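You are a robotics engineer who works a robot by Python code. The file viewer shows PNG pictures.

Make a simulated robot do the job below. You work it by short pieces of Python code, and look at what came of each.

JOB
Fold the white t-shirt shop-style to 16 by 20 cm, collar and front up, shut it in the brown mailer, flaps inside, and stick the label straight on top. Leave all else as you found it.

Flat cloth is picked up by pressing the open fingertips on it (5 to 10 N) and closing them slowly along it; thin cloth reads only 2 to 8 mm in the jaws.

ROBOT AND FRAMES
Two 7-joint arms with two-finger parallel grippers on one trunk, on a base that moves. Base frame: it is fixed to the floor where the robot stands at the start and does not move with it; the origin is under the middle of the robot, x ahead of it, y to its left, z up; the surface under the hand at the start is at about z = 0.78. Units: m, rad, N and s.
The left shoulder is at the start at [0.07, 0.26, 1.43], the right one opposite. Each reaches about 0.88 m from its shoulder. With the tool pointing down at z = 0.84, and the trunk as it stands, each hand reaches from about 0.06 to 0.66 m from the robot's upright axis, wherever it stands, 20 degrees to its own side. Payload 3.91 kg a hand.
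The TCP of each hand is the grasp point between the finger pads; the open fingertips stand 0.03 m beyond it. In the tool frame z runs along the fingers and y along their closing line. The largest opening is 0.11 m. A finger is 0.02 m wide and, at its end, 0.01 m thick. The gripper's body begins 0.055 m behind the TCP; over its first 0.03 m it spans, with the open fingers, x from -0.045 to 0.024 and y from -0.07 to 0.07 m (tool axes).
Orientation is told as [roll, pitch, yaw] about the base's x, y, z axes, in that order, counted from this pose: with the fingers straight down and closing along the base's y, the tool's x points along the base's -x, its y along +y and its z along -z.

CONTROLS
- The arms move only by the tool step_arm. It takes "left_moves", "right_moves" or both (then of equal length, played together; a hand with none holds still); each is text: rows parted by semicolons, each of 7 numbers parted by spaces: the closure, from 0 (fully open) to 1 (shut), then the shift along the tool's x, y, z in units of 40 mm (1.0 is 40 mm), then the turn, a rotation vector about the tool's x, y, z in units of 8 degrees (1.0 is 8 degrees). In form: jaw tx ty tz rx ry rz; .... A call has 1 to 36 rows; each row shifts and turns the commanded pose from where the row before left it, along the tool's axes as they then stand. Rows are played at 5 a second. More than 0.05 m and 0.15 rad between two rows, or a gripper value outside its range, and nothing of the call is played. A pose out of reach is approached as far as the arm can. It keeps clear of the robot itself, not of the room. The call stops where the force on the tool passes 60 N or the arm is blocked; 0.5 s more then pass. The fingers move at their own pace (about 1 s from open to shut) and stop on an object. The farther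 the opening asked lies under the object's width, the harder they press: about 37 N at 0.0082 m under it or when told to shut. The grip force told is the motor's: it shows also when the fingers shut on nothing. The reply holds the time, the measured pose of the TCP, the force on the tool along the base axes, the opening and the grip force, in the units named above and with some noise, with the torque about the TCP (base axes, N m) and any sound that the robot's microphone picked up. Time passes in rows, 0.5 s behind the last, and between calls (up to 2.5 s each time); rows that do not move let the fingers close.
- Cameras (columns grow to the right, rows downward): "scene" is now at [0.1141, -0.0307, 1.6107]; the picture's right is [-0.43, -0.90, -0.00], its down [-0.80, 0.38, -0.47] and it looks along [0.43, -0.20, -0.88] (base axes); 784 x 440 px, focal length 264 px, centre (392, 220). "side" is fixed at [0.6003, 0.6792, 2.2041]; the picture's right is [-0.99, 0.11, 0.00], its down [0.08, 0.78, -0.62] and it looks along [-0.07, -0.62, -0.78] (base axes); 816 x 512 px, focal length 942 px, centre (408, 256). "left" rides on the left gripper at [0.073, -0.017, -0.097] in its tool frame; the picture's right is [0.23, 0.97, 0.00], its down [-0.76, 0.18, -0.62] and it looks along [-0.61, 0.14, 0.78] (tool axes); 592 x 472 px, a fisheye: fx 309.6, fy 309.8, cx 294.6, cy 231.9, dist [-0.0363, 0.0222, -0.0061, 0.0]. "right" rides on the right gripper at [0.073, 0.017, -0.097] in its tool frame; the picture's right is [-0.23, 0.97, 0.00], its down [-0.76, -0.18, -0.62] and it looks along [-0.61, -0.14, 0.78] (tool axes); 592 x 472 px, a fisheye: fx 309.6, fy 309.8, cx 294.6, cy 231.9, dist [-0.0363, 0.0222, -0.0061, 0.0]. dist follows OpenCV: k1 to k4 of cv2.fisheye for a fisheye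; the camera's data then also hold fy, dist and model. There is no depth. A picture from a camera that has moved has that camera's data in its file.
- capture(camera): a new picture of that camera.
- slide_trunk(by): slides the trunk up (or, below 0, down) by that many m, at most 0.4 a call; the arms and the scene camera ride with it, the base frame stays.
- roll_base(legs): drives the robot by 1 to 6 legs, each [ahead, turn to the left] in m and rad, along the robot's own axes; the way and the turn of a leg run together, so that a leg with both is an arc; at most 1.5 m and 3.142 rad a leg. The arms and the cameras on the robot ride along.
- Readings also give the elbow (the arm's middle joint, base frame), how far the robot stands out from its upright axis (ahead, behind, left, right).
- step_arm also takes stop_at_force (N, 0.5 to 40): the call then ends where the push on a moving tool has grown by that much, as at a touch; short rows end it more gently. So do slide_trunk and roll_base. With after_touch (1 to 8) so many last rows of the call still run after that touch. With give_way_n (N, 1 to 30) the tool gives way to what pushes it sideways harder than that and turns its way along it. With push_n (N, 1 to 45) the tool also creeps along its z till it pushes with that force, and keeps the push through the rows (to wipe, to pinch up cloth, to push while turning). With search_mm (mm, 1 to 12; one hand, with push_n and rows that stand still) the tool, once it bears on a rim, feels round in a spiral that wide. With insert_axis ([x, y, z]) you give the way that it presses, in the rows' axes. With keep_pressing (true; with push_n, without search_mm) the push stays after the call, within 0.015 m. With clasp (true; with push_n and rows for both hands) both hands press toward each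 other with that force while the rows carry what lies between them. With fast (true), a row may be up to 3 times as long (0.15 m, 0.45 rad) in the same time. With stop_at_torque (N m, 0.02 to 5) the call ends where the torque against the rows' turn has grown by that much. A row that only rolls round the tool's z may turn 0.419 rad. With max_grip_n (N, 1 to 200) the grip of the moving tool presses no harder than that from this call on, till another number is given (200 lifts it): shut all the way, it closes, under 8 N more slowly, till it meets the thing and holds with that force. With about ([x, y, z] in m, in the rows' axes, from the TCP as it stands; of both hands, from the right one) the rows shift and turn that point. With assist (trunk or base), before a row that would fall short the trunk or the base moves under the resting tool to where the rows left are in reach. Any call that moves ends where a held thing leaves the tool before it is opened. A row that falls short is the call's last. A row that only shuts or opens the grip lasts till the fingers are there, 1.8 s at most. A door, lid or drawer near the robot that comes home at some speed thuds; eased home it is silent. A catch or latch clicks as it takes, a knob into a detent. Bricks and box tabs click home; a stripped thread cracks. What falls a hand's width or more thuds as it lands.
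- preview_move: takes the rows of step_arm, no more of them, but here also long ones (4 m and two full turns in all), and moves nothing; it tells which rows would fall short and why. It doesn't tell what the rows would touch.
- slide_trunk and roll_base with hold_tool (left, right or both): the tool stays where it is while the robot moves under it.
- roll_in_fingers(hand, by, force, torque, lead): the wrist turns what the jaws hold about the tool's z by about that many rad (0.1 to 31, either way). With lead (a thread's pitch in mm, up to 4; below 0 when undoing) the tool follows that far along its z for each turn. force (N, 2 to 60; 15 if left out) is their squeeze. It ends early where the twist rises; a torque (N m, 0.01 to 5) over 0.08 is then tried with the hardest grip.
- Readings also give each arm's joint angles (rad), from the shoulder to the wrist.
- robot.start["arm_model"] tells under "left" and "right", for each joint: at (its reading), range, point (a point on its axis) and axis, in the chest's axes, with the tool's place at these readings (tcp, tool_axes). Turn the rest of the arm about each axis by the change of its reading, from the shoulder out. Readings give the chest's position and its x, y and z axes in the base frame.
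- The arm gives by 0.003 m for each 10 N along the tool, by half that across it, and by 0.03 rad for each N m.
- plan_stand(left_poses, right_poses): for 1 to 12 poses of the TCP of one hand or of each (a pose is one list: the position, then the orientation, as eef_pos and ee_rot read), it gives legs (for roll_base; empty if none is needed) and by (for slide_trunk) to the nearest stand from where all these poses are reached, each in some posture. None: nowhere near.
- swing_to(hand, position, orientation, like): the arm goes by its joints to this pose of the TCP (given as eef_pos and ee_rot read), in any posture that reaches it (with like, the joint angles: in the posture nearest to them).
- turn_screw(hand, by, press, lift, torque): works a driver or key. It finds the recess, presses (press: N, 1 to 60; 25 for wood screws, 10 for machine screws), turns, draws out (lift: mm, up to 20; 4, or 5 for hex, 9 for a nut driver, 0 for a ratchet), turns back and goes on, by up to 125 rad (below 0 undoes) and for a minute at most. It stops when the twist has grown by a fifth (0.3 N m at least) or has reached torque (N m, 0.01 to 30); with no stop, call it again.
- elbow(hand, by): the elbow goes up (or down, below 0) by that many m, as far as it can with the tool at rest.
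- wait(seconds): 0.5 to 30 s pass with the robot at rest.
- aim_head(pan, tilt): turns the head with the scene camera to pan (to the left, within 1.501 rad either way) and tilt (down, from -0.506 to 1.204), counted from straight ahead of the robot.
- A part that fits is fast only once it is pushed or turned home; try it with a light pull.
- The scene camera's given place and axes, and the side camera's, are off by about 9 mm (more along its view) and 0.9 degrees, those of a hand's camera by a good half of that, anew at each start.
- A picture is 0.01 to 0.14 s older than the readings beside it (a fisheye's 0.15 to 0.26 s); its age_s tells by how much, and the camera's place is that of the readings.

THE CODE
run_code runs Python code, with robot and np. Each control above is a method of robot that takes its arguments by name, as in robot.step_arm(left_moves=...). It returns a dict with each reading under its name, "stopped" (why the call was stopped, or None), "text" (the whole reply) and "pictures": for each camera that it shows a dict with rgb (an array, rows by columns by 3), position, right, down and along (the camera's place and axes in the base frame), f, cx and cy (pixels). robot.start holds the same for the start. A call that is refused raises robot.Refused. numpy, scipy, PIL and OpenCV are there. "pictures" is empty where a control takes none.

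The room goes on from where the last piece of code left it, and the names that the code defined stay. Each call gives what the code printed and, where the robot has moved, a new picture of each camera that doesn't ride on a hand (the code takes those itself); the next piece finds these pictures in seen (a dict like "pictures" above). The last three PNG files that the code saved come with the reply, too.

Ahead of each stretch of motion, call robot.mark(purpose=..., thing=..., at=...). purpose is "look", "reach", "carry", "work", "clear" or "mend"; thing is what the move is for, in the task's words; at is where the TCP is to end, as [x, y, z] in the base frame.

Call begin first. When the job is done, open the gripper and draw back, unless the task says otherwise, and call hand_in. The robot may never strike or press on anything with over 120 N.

Request:
begin()

```text
The code runs in /workdir/runs/start0.
time_s: 0.0
left_eef_pos: [0.4559, 0.03, 0.892]
left_ee_rot: [0.0, 0.0, 0.0]
left_wrist_force: [0.0, 0.0, 0.0]
left_torque: [0.0, 0.0, 0.0]
left_gripper_width: 0.11
left_grip_force: 0.1
left_joint angles: [0.255, -0.145, -0.55, 1.396, 0.113, -1.689, 0.454]
left_elbow: [0.189, 0.19, 1.076]
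right_eef_pos: [0.3335, -0.6968, 0.9618]
right_ee_rot: [0.0, 0.0, 0.0]
right_wrist_force: [0.0, 0.0, 0.0]
right_torque: [0.0, 0.0, 0.0]
right_gripper_width: 0.11
right_grip_force: 0.0
right_joint angles: [0.258, 0.407, 0.958, 1.333, 0.047, -1.812, -1.059]
right_elbow: [0.173, -0.433, 1.108]
trunk travel left (down, up): [-0.94, 0.0]
robot x, y, heading: [-0.0004, -0.0001, -0.003]
stands out: [0.51, 0.28, 0.32, 0.77]
chest position: [0.0002, -0.0003, 1.4299]
chest axes: [[1.0, 0.0, -0.0001], [0.0, 1.0, 0.0002], [0.0001, -0.0002, 1.0]]
head pan, tilt: [-0.443, 1.077]
at 0 s; pictures: scene, side
```

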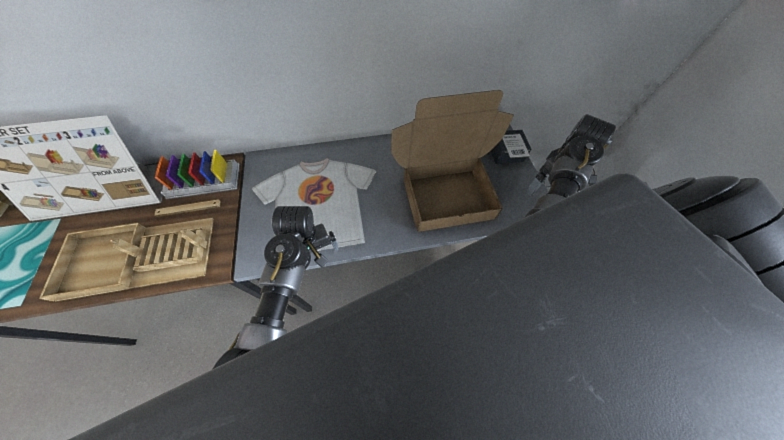

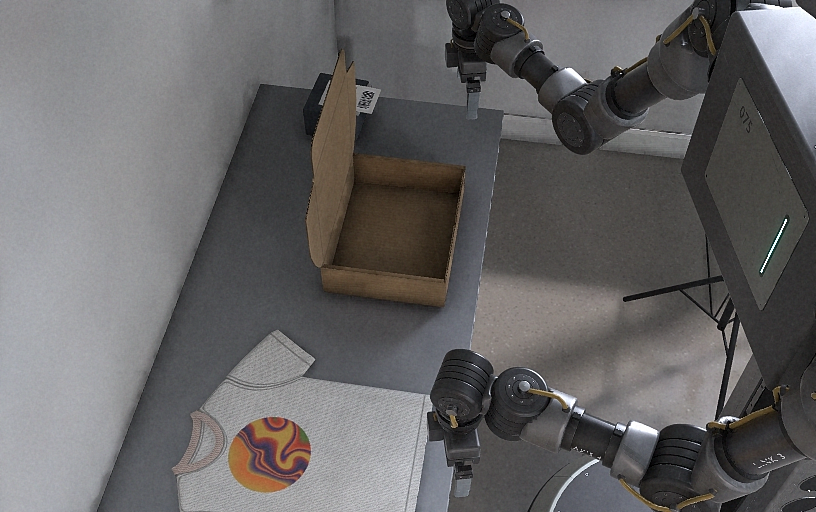

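```python
import numpy as np, cv2, os, json
from PIL import Image
print(os.getcwd())
print(robot.start.keys())
print(json.dumps(robot.start['arm_model'], default=lambda o: np.array(o).tolist()))
P={}
for c in ['scene','side','left','right']:
    r=robot.capture(camera=c)
    P[c]=r['pictures'][c]
    print(c,{k:v for k,v in P[c].items() if k!='rgb'})
def save(img,name,scale=1,box=None):
    im=Image.fromarray(img) if isinstance(img,np.ndarray) else img
    if box: im=im.crop(box)
    if scale!=1: im=im.resize((int(im.width*scale),int(im.height*scale)),Image.LANCZOS)
    im.save(name)
save(P['scene']['rgb'],'scene_z.png',4,(230,70,560,290))
save(P['left']['rgb'],'left.png',2)
save(P['right']['rgb'],'right.png',2)
print([m for m in dir(robot) if not m.startswith('_')])
```

```text
/workdir/runs/start0
dict_keys(['stopped', 'text', 'time_s', 'left_eef_pos', 'left_ee_rot', 'left_wrist_force', 'left_torque', 'left_gripper_width', 'left_grip_force', 'left_joint angles', 'left_elbow', 'right_eef_pos', 'right_ee_rot', 'right_wrist_force', 'right_torque', 'right_gripper_width', 'right_grip_force', 'right_joint angles', 'right_elbow', 'trunk travel left (down, up)', 'robot x, y, heading', 'stands out', 'chest position', 'chest axes', 'head pan, tilt', 'pictures', 'arm_model'])
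{"left": {"at": [0.25429, -0.14434, -0.54995, 1.39714, 0.11292, -1.68965, 0.45448], "range": [[-1.15192, 2.96706], [-0.40143, 2.56563], [-2.56563, 2.56563], [0.03491, 2.51327], [-1.46608, 1.46608], [-2.00713, 2.00713], [-3.00197, 3.00197]], "point": [[0.0698, 0.1881, 0.0], [0.0698, 0.2605, 0.0], [0.0981, 0.2441, -0.1087], [0.1891, 0.19, -0.3535], [0.3866, 0.0643, -0.357], [0.4558, 0.0306, -0.3478], [0.4558, 0.0305, -0.4028]], "axis": [[0.0, -1.0, 0.0002], [0.9678, 0.0001, 0.2517], [-0.2491, 0.144, 0.9577], [-0.5367, -0.8437, -0.0127], [-0.106, 0.0525, 0.993], [-0.439, -0.8985, 0.0006], [0.0005, 0.0004, 1.0]], "slides": [false, false, false, false, false, false, false], "tcp": [0.4557, 0.0305, -0.5378], "tool_axes": [[-1.0, 0.0, 0.0005], [0.0, 1.0, -0.0004], [-0.0005, -0.0004, -1.0]]}, "right": {"at": [0.25848, 0.40736, 0.95836, 1.33308, 0.04625, -1.812, -1.05959], "range": [[-1.15192, 2.96706], [-0.40143, 2.56563], [-2.56563, 2.56563], [0.03491, 2.51327], [-1.46608, 1.46608], [-2.00713, 2.00713], [-3.00197, 3.00197]], "point": [[0.0698, -0.1874, 0.0001], [0.0698, -0.2598, 0.0001], [0.0965, -0.3048, -0.1006], [0.1733, -0.4331, -0.3214], [0.2964, -0.6307, -0.2961], [0.3333, -0.6963, -0.2776], [0.3333, -0.6963, -0.3326]], "axis": [[0.0, -1.0, 0.0002], [-0.9668, -0.0001, -0.2557], [0.2348, -0.3964, -0.8875], [-0.8493, -0.5278, 0.0112], [0.1168, -0.2084, -0.971], [-0.8722, -0.4892, 0.0001], [-0.0001, 0.0, -1.0]], "slides": [false, false, false, false, false, false, false], "tcp": [0.3332, -0.6963, -0.4676], "tool_axes": [[-1.0, 0.0001, 0.0001], [0.0001, 1.0, 0.0], [-0.0001, 0.0, -1.0]]}}
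scene {'position': array([ 0.1141, -0.0307,  1.6107]), 'right': array([-4.288e-01, -9.034e-01, -2.000e-04]), 'down': array([-0.7952,  0.3775, -0.4744]), 'along': array([ 0.4286, -0.2033, -0.8803]), 'f': 264.1, 'cx': 392.0, 'cy': 220.0, 'age_s': 0.047}
side {'position': array([0.6003, 0.6792, 2.2041]), 'right': array([-0.9942,  0.1072,  0.    ]), 'down': array([ 0.084 ,  0.7789, -0.6214]), 'along': array([-0.0666, -0.6179, -0.7835]), 'f': 942.4, 'cx': 408.0, 'cy': 256.0, 'age_s': 0.078}
left {'position': array([0.3833, 0.013 , 0.9898]), 'right': array([-0.2287,  0.9734, -0.    ]), 'down': array([0.7622, 0.1791, 0.622 ]), 'along': array([ 0.6056,  0.1423, -0.7829]), 'f': 309.6, 'cx': 294.6, 'cy': 231.9, 'fy': 309.8, 'dist': array([-0.0363,  0.0222, -0.0061,  0.    ]), 'model': 'fisheye', 'age_s': 0.217}
right {'position': array([ 0.2617, -0.6792,  1.0591]), 'right': array([ 0.2257,  0.9742, -0.    ]), 'down': array([ 0.7624, -0.1765,  0.6225]), 'along': array([ 0.6064, -0.1405, -0.7826]), 'f': 309.6, 'cx': 294.6, 'cy': 231.9, 'fy': 309.8, 'dist': array([-0.0363,  0.0222, -0.0061,  0.    ]), 'model': 'fisheye', 'age_s': 0.164}
['Refused', 'start']
at 0 s; pictures: scene_z.png, left.png, right.png
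```

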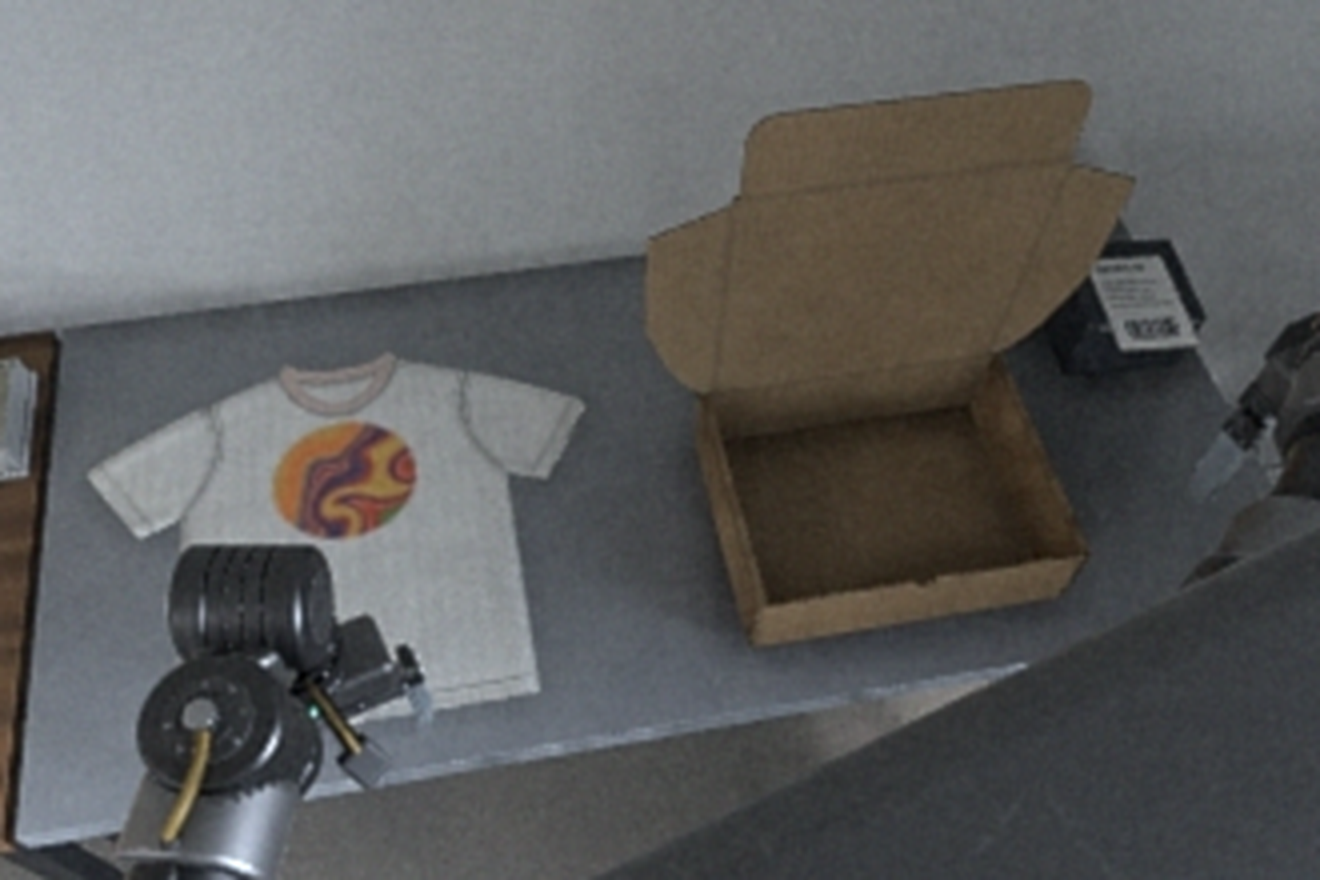

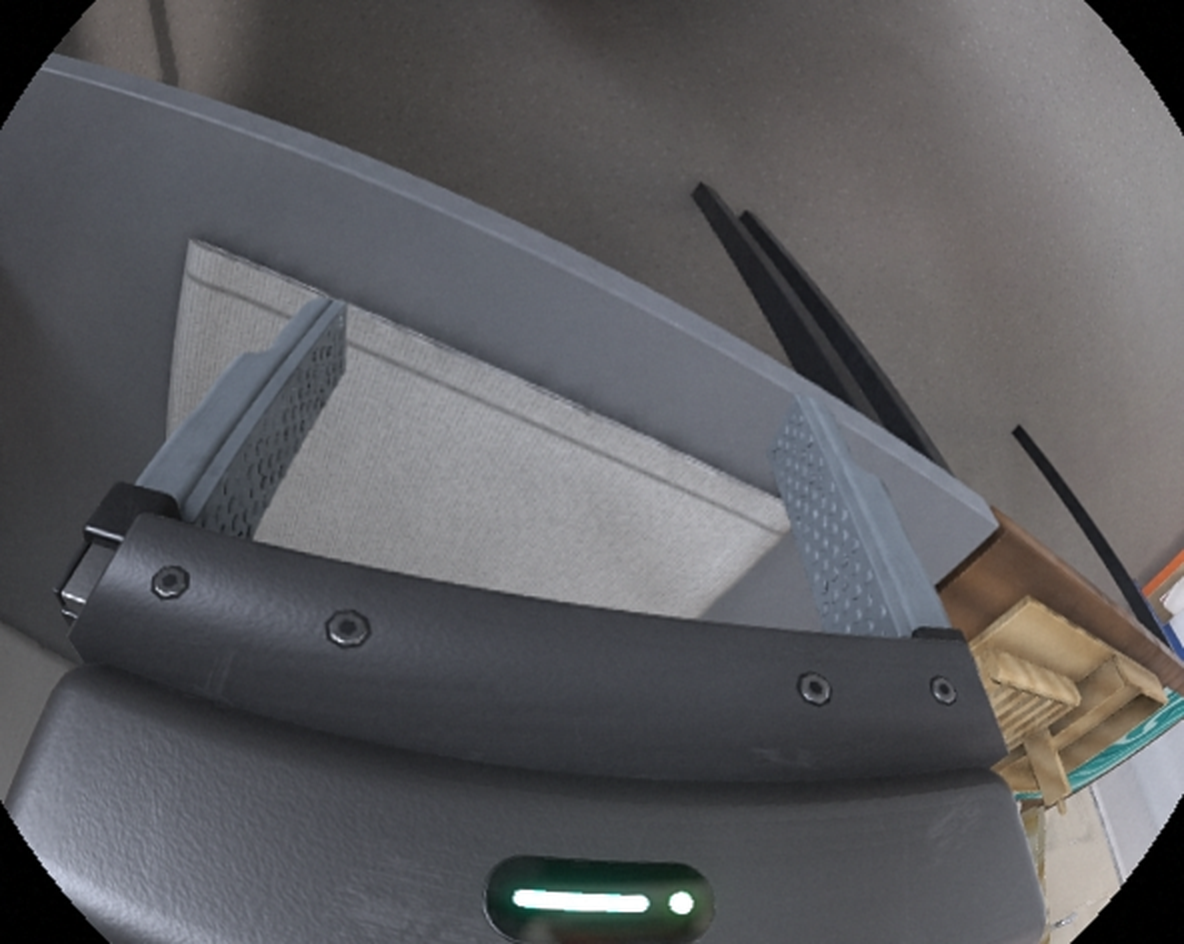

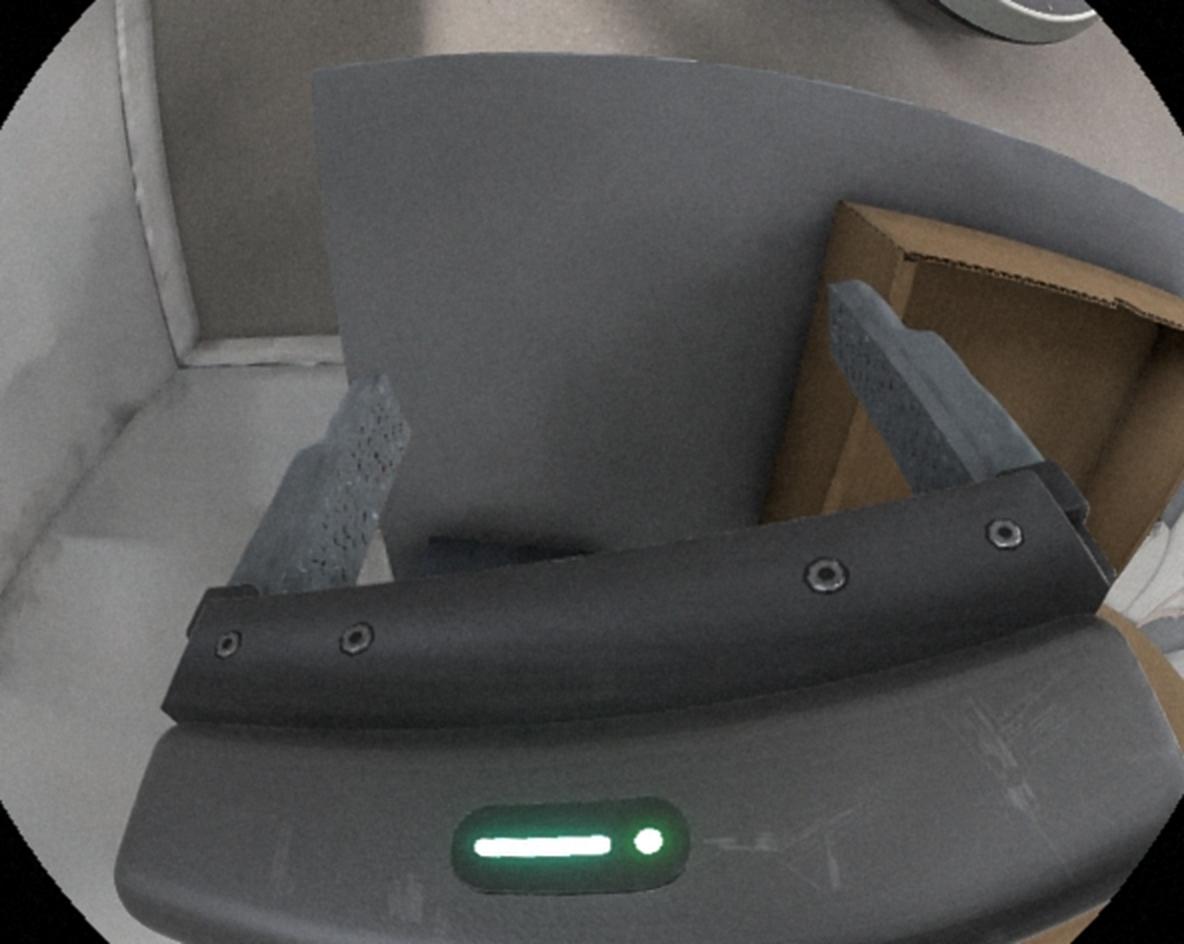

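```python
def cap(c,n=4):
    ims=[]
    for i in range(n):
        p=robot.capture(camera=c)['pictures'][c]
        ims.append(p['rgb'].astype(np.float32))
    p=dict(p); p['rgb']=np.clip(np.mean(ims,0),0,255).astype(np.uint8)
    return p
def proj(p,X):
    X=np.asarray(X,float); d=X-np.asarray(p['position'])
    x=d@np.asarray(p['right']); y=d@np.asarray(p['down']); z=d@np.asarray(p['along'])
    if p.get('model')=='fisheye':
        r=np.hypot(x,y); th=np.arctan2(r,z); k=p['dist']
        thd=th*(1+k[0]*th**2+k[1]*th**4+k[2]*th**6+k[3]*th**8)
        s=thd/np.maximum(r,1e-9)
        return np.stack([p['cx']+p['f']*x*s,p['cy']+p['fy']*y*s],-1)
    z=np.where(z<1e-3,1e-3,z)
    return np.stack([p['cx']+p['f']*x/z,p['cy']+p['f']*y/z],-1)
def ray(p,u,v):
    if p.get('model')=='fisheye':
        a=(u-p['cx'])/p['f']; b=(v-p['cy'])/p['fy']; thd=np.hypot(a,b); th=thd; k=p['dist']
        for i in range(20): th=thd/(1+k[0]*th**2+k[1]*th**4+k[2]*th**6)
        s=np.sin(th)/max(thd,1e-9); d=np.array([a*s,b*s,np.cos(th)])
    else: d=np.array([(u-p['cx'])/p['f'],(v-p['cy'])/p['f'],1.0])
    w=d[0]*np.asarray(p['right'])+d[1]*np.asarray(p['down'])+d[2]*np.asarray(p['along'])
    return w/np.linalg.norm(w)
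def onz(p,u,v,z):
    d=ray(p,u,v); o=np.asarray(p['position']); return o+d*(z-o[2])/d[2]
def tri(*obs):
    A=np.zeros((3,3)); b=np.zeros(3)
    for p,u,v in obs:
        d=ray(p,u,v); M=np.eye(3)-np.outer(d,d); A+=M; b+=M@np.asarray(p['position'])
    X=np.linalg.solve(A,b)
    res=[np.linalg.norm(np.cross(X-np.asarray(p['position']),ray(p,u,v))) for p,u,v in obs]
    return X,np.round(res,4)
def ortho(p,z,x0,x1,y0,y1,res=0.001,grid=0.05,gain=1.0):
    xs=np.arange(x1,x0,-res); ys=np.arange(y1,y0,-res)
    YY,XX=np.meshgrid(ys,xs); uv=proj(p,np.stack([XX,YY,np.full_like(XX,z)],-1)).astype(np.float32)
    im=cv2.remap(p['rgb'],uv[...,0],uv[...,1],cv2.INTER_CUBIC)
    im=np.clip(im.astype(np.float32)*gain,0,255).astype(np.uint8)
    if grid:
        ov=im.copy()
        for x in np.arange(np.ceil(x0/grid)*grid,x1,grid):
            r=int(round((x1-x)/res)); cv2.line(ov,(0,r),(im.shape[1],r),(0,255,255),1)
        for y in np.arange(np.ceil(y0/grid)*grid,y1,grid):
            c=int(round((y1-y)/res)); cv2.line(ov,(c,0),(c,im.shape[0]),(0,255,255),1)
        im=cv2.addWeighted(ov,0.3,im,0.7,0)
        for x in np.arange(np.ceil(x0/grid)*grid,x1,grid):
            cv2.putText(im,'%.2f'%x,(2,int((x1-x)/res)-2),0,0.4,(255,255,0),1)
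        for y in np.arange(np.ceil(y0/grid)*grid,y1,grid):
            cv2.putText(im,'%.2f'%y,(int((y1-y)/res)+2,12),0,0.4,(255,255,0),1)
    return im
def zoom(p,box,s,name=None,gain=1.0,step=20,gamma=1.0):
    x0,y0,x1,y1=box
    M=np.array([[s,0,-x0*s],[0,s,-y0*s]],np.float32)
    im=cv2.warpAffine(p['rgb'],M,(int((x1-x0)*s),int((y1-y0)*s)),flags=cv2.INTER_CUBIC)
    im=np.clip(255*(im.astype(np.float32)*gain/255)**gamma,0,255).astype(np.uint8)
    if step:
        for u in range(int(np.ceil(x0/step))*step,int(x1),step):
            c=int((u-x0)*s); cv2.line(im,(c,0),(c,8),(255,255,0),1); cv2.putText(im,str(u),(c+2,18),0,0.4,(255,255,0),1)
        for v in range(int(np.ceil(y0/step))*step,int(y1),step):
            r=int((v-y0)*s); cv2.line(im,(0,r),(8,r),(255,255,0),1); cv2.putText(im,str(v),(10,r+4),0,0.4,(255,255,0),1)
    if name: Image.fromarray(im).save(name)
    return im
P0={c:cap(c,8) for c in ['scene','side','left','right']}
save(ortho(P0['scene'],0.78,0.2,1.0,-0.9,0.45,gain=1.3),'o_scene.png')
save(ortho(P0['side'],0.78,0.2,1.0,-0.9,0.45,gain=1.3),'o_side.png')
zoom(P0['side'],(270,30,510,330),4,'side_z.png',gain=1.5)
```

```text
at 0 s; pictures: o_scene.png, o_side.png, side_z.png
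```

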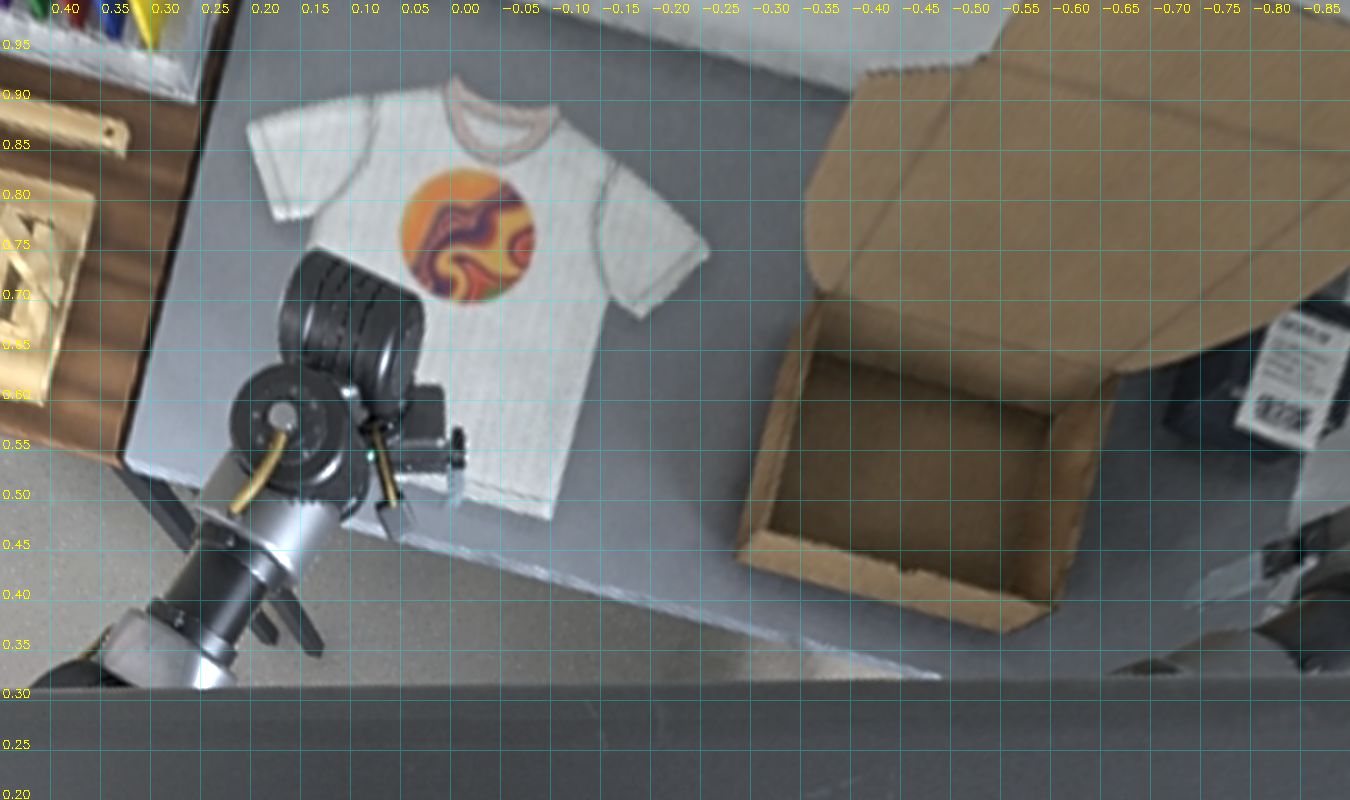

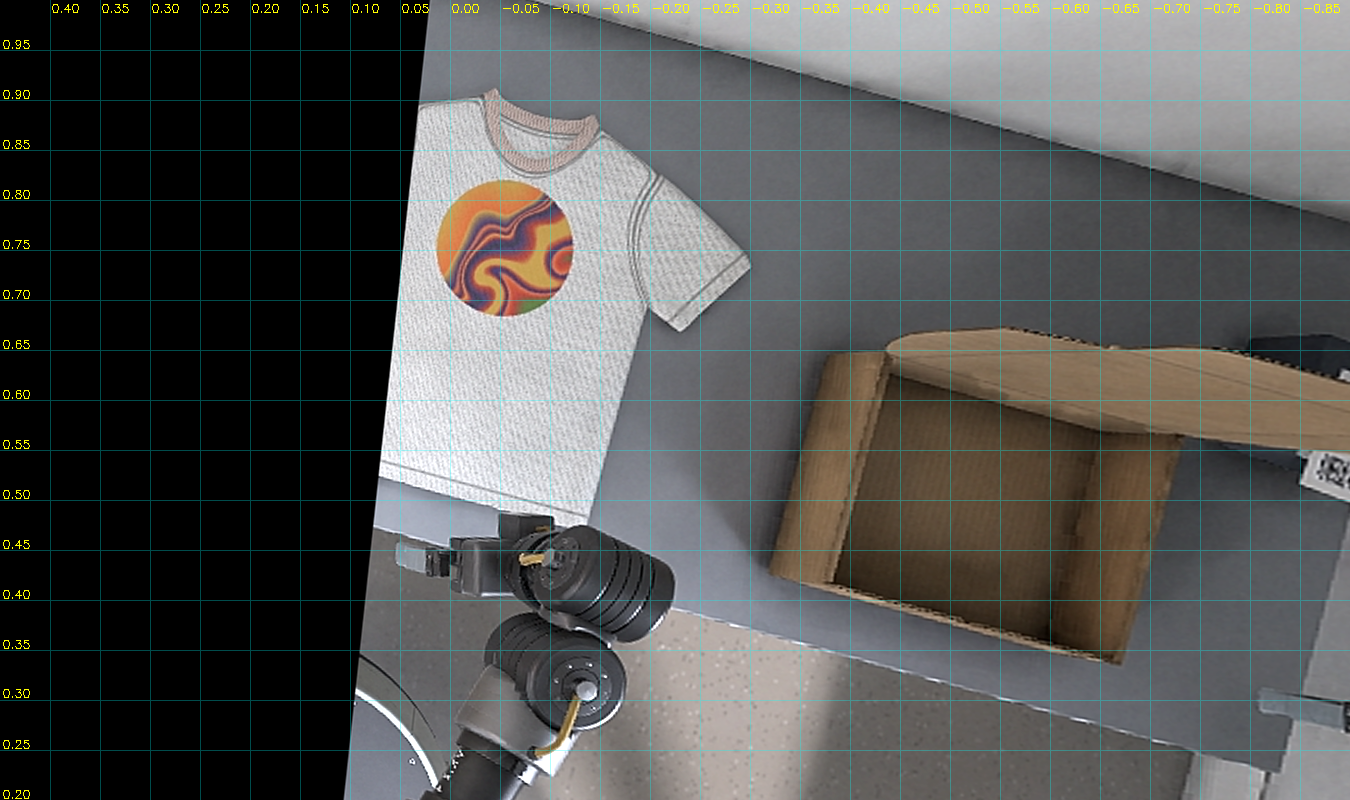

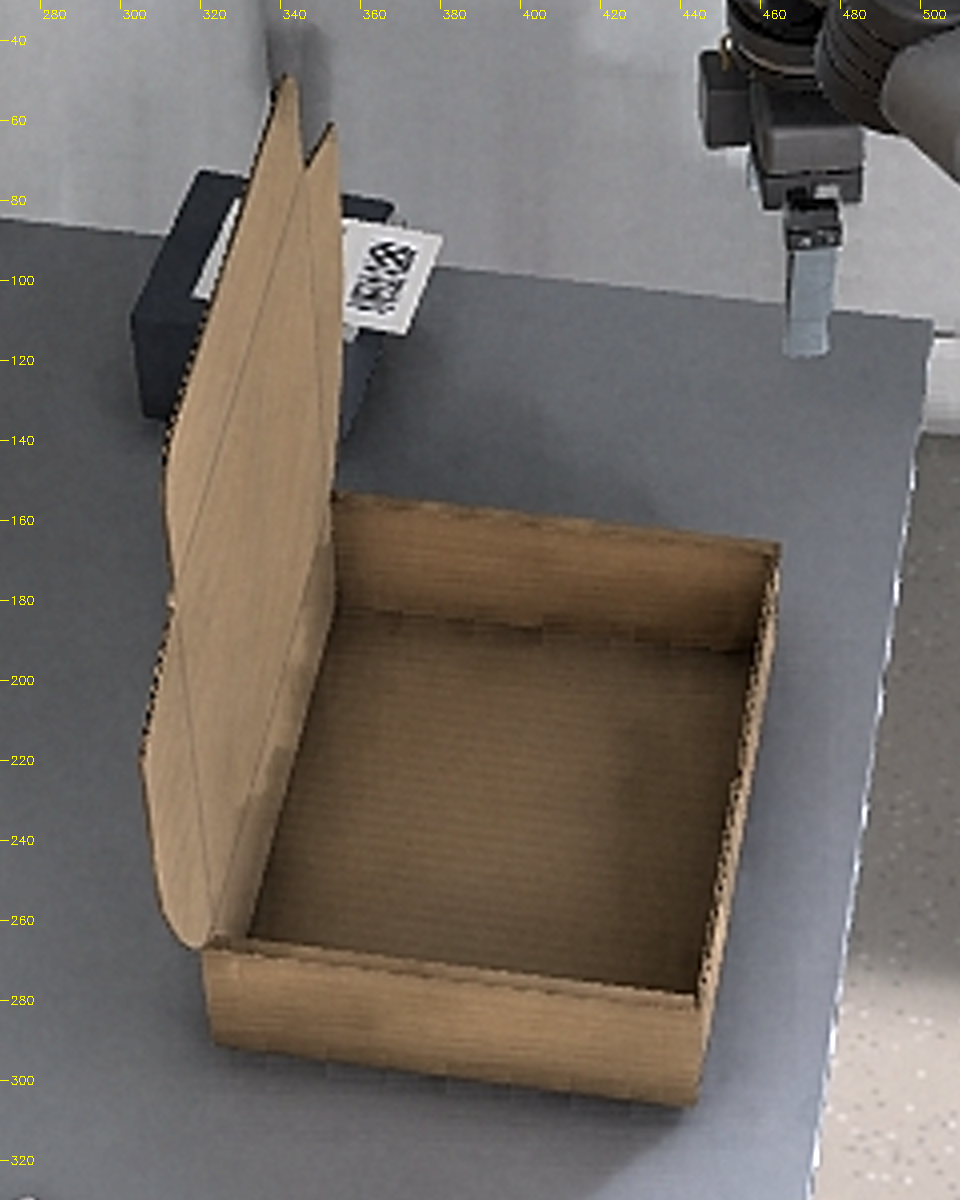

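```python
zoom(P0['left'],(80,100,420,290),4,'a.png',gain=1.3)
zoom(P0['side'],(160,320,440,512),5,'b.png',gain=1.2)
r=robot.preview_move(left_moves="0 -1 0 0 0 0 0; 0 -5 0 2 0 0 0")
print(r['text'])
print(r.keys())
r=robot.plan_stand(left_poses=[[0.88,0.05,0.81,0,0,-0.25],[0.55,0.1,0.81,0,0,-0.25]],right_poses=[[0.85,-0.13,0.81,0,0,-0.25],[0.5,-0.05,0.81,0,0,-0.25]])
print(r)
import time
```

```text
left hand would fall short: row 1, 2 (row 1: the arm would meet the robot's body; short by 0.039 m and 0.0 rad; the last pose is in reach with the trunk moved by -0.25 m; with assist the robot looks for a place from which the rows are in reach)
dict_keys(['stopped', 'text', 'left hand would fall short', 'pictures'])
{'stopped': None, 'text': 'legs: [[0.0, -0.197], [0.3824, 0.0], [0.0, 0.197]]\nby: -0.1', 'legs': [[0.0, -0.197], [0.3824, 0.0], [0.0, 0.197]], 'by': -0.1, 'pictures': {}}
at 0 s; pictures: scene, side, a.png, b.png
```

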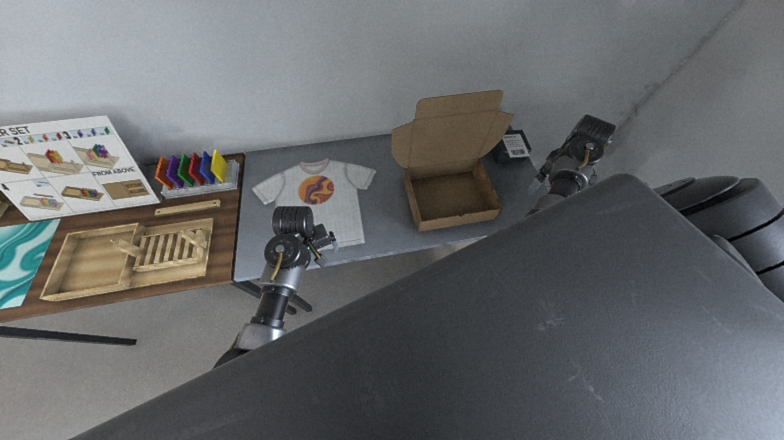

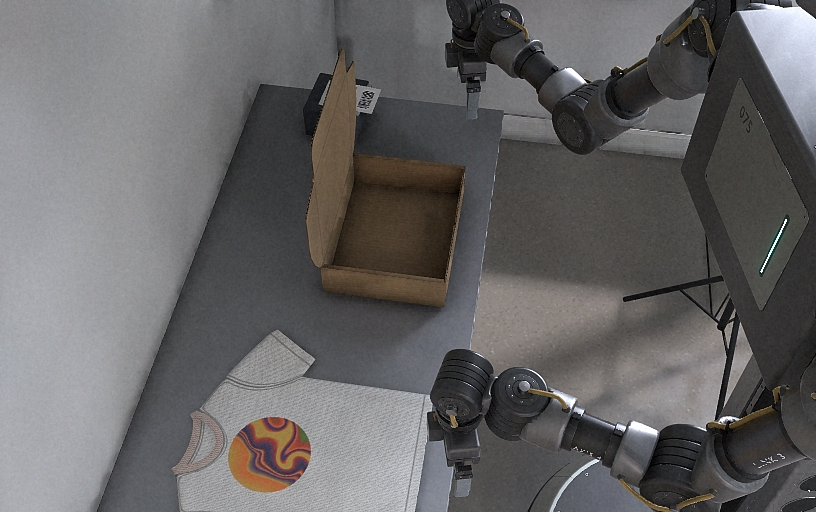

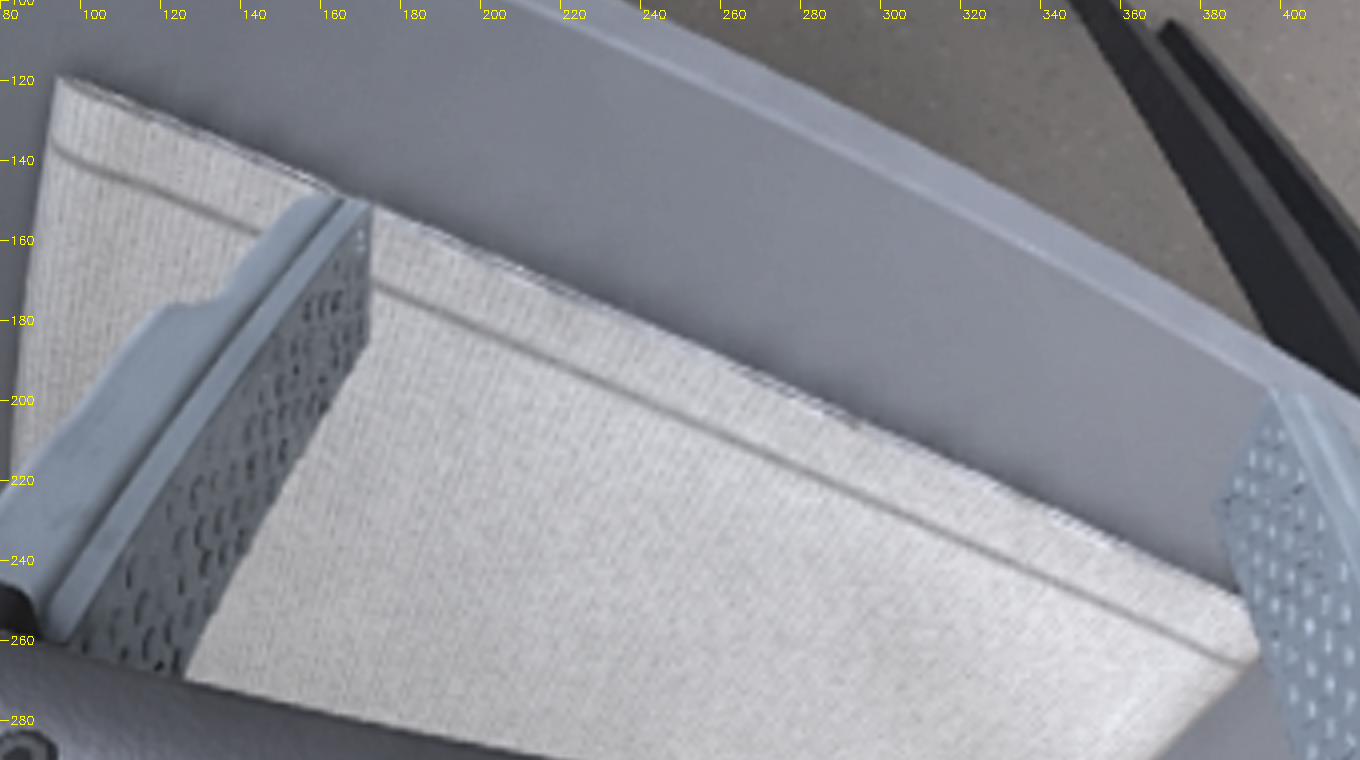

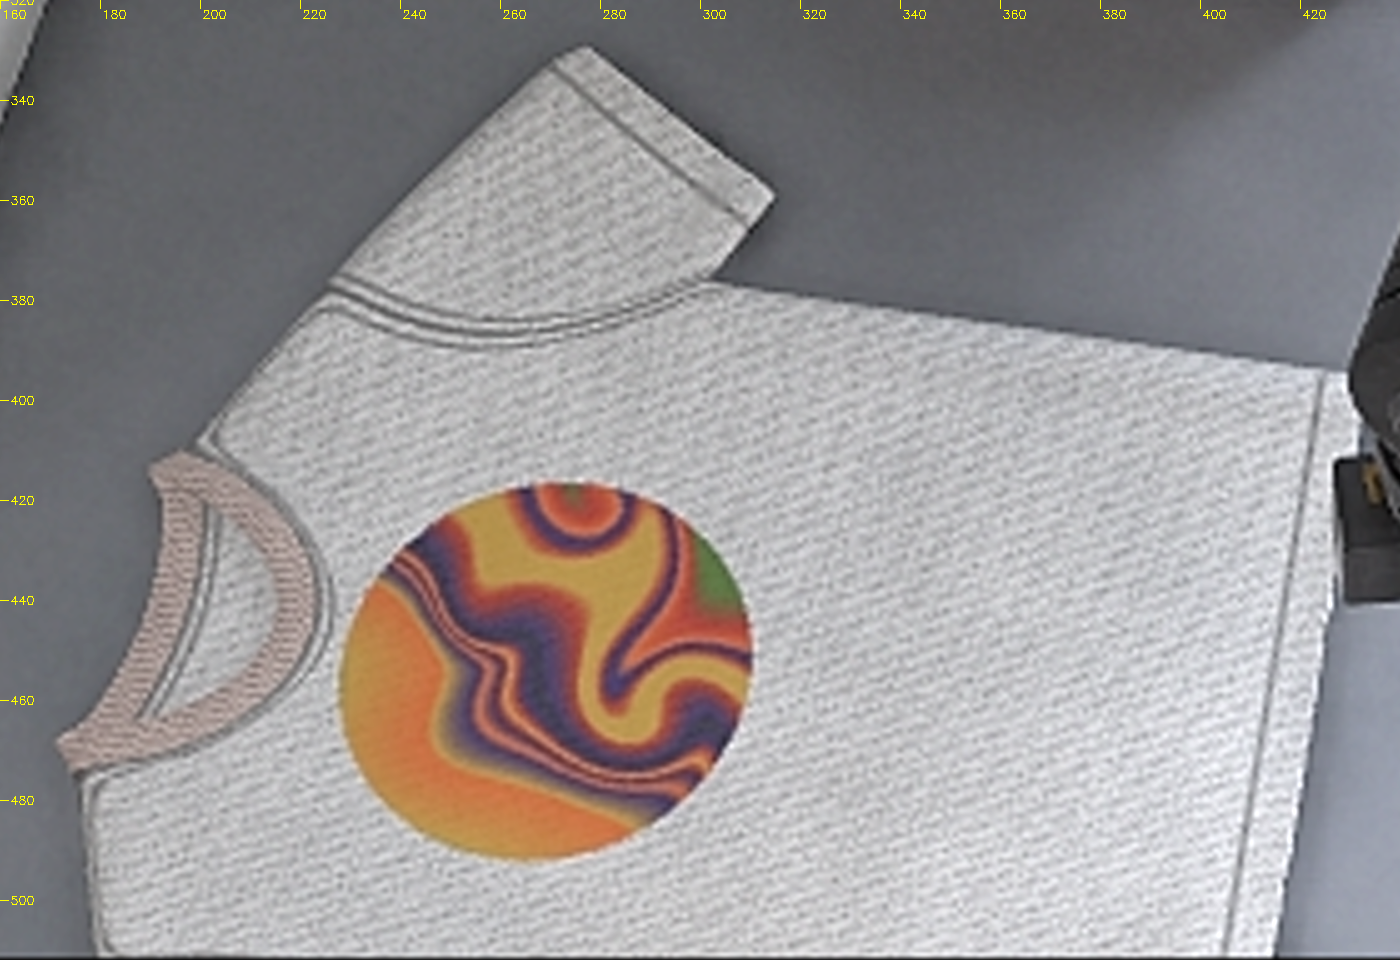

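```python
P0={c:cap(c,12) for c in ['scene','side','left','right']}
zoom(P0['scene'],(225,140,395,290),8,'a.png',gain=1.3,step=10)
zoom(P0['scene'],(380,80,560,245),7,'b.png',gain=1.6,step=10)
zoom(P0['right'],(140,10,592,300),3,'c.png',gain=1.6)
```

```text
at 0 s; pictures: a.png, b.png, c.png
```

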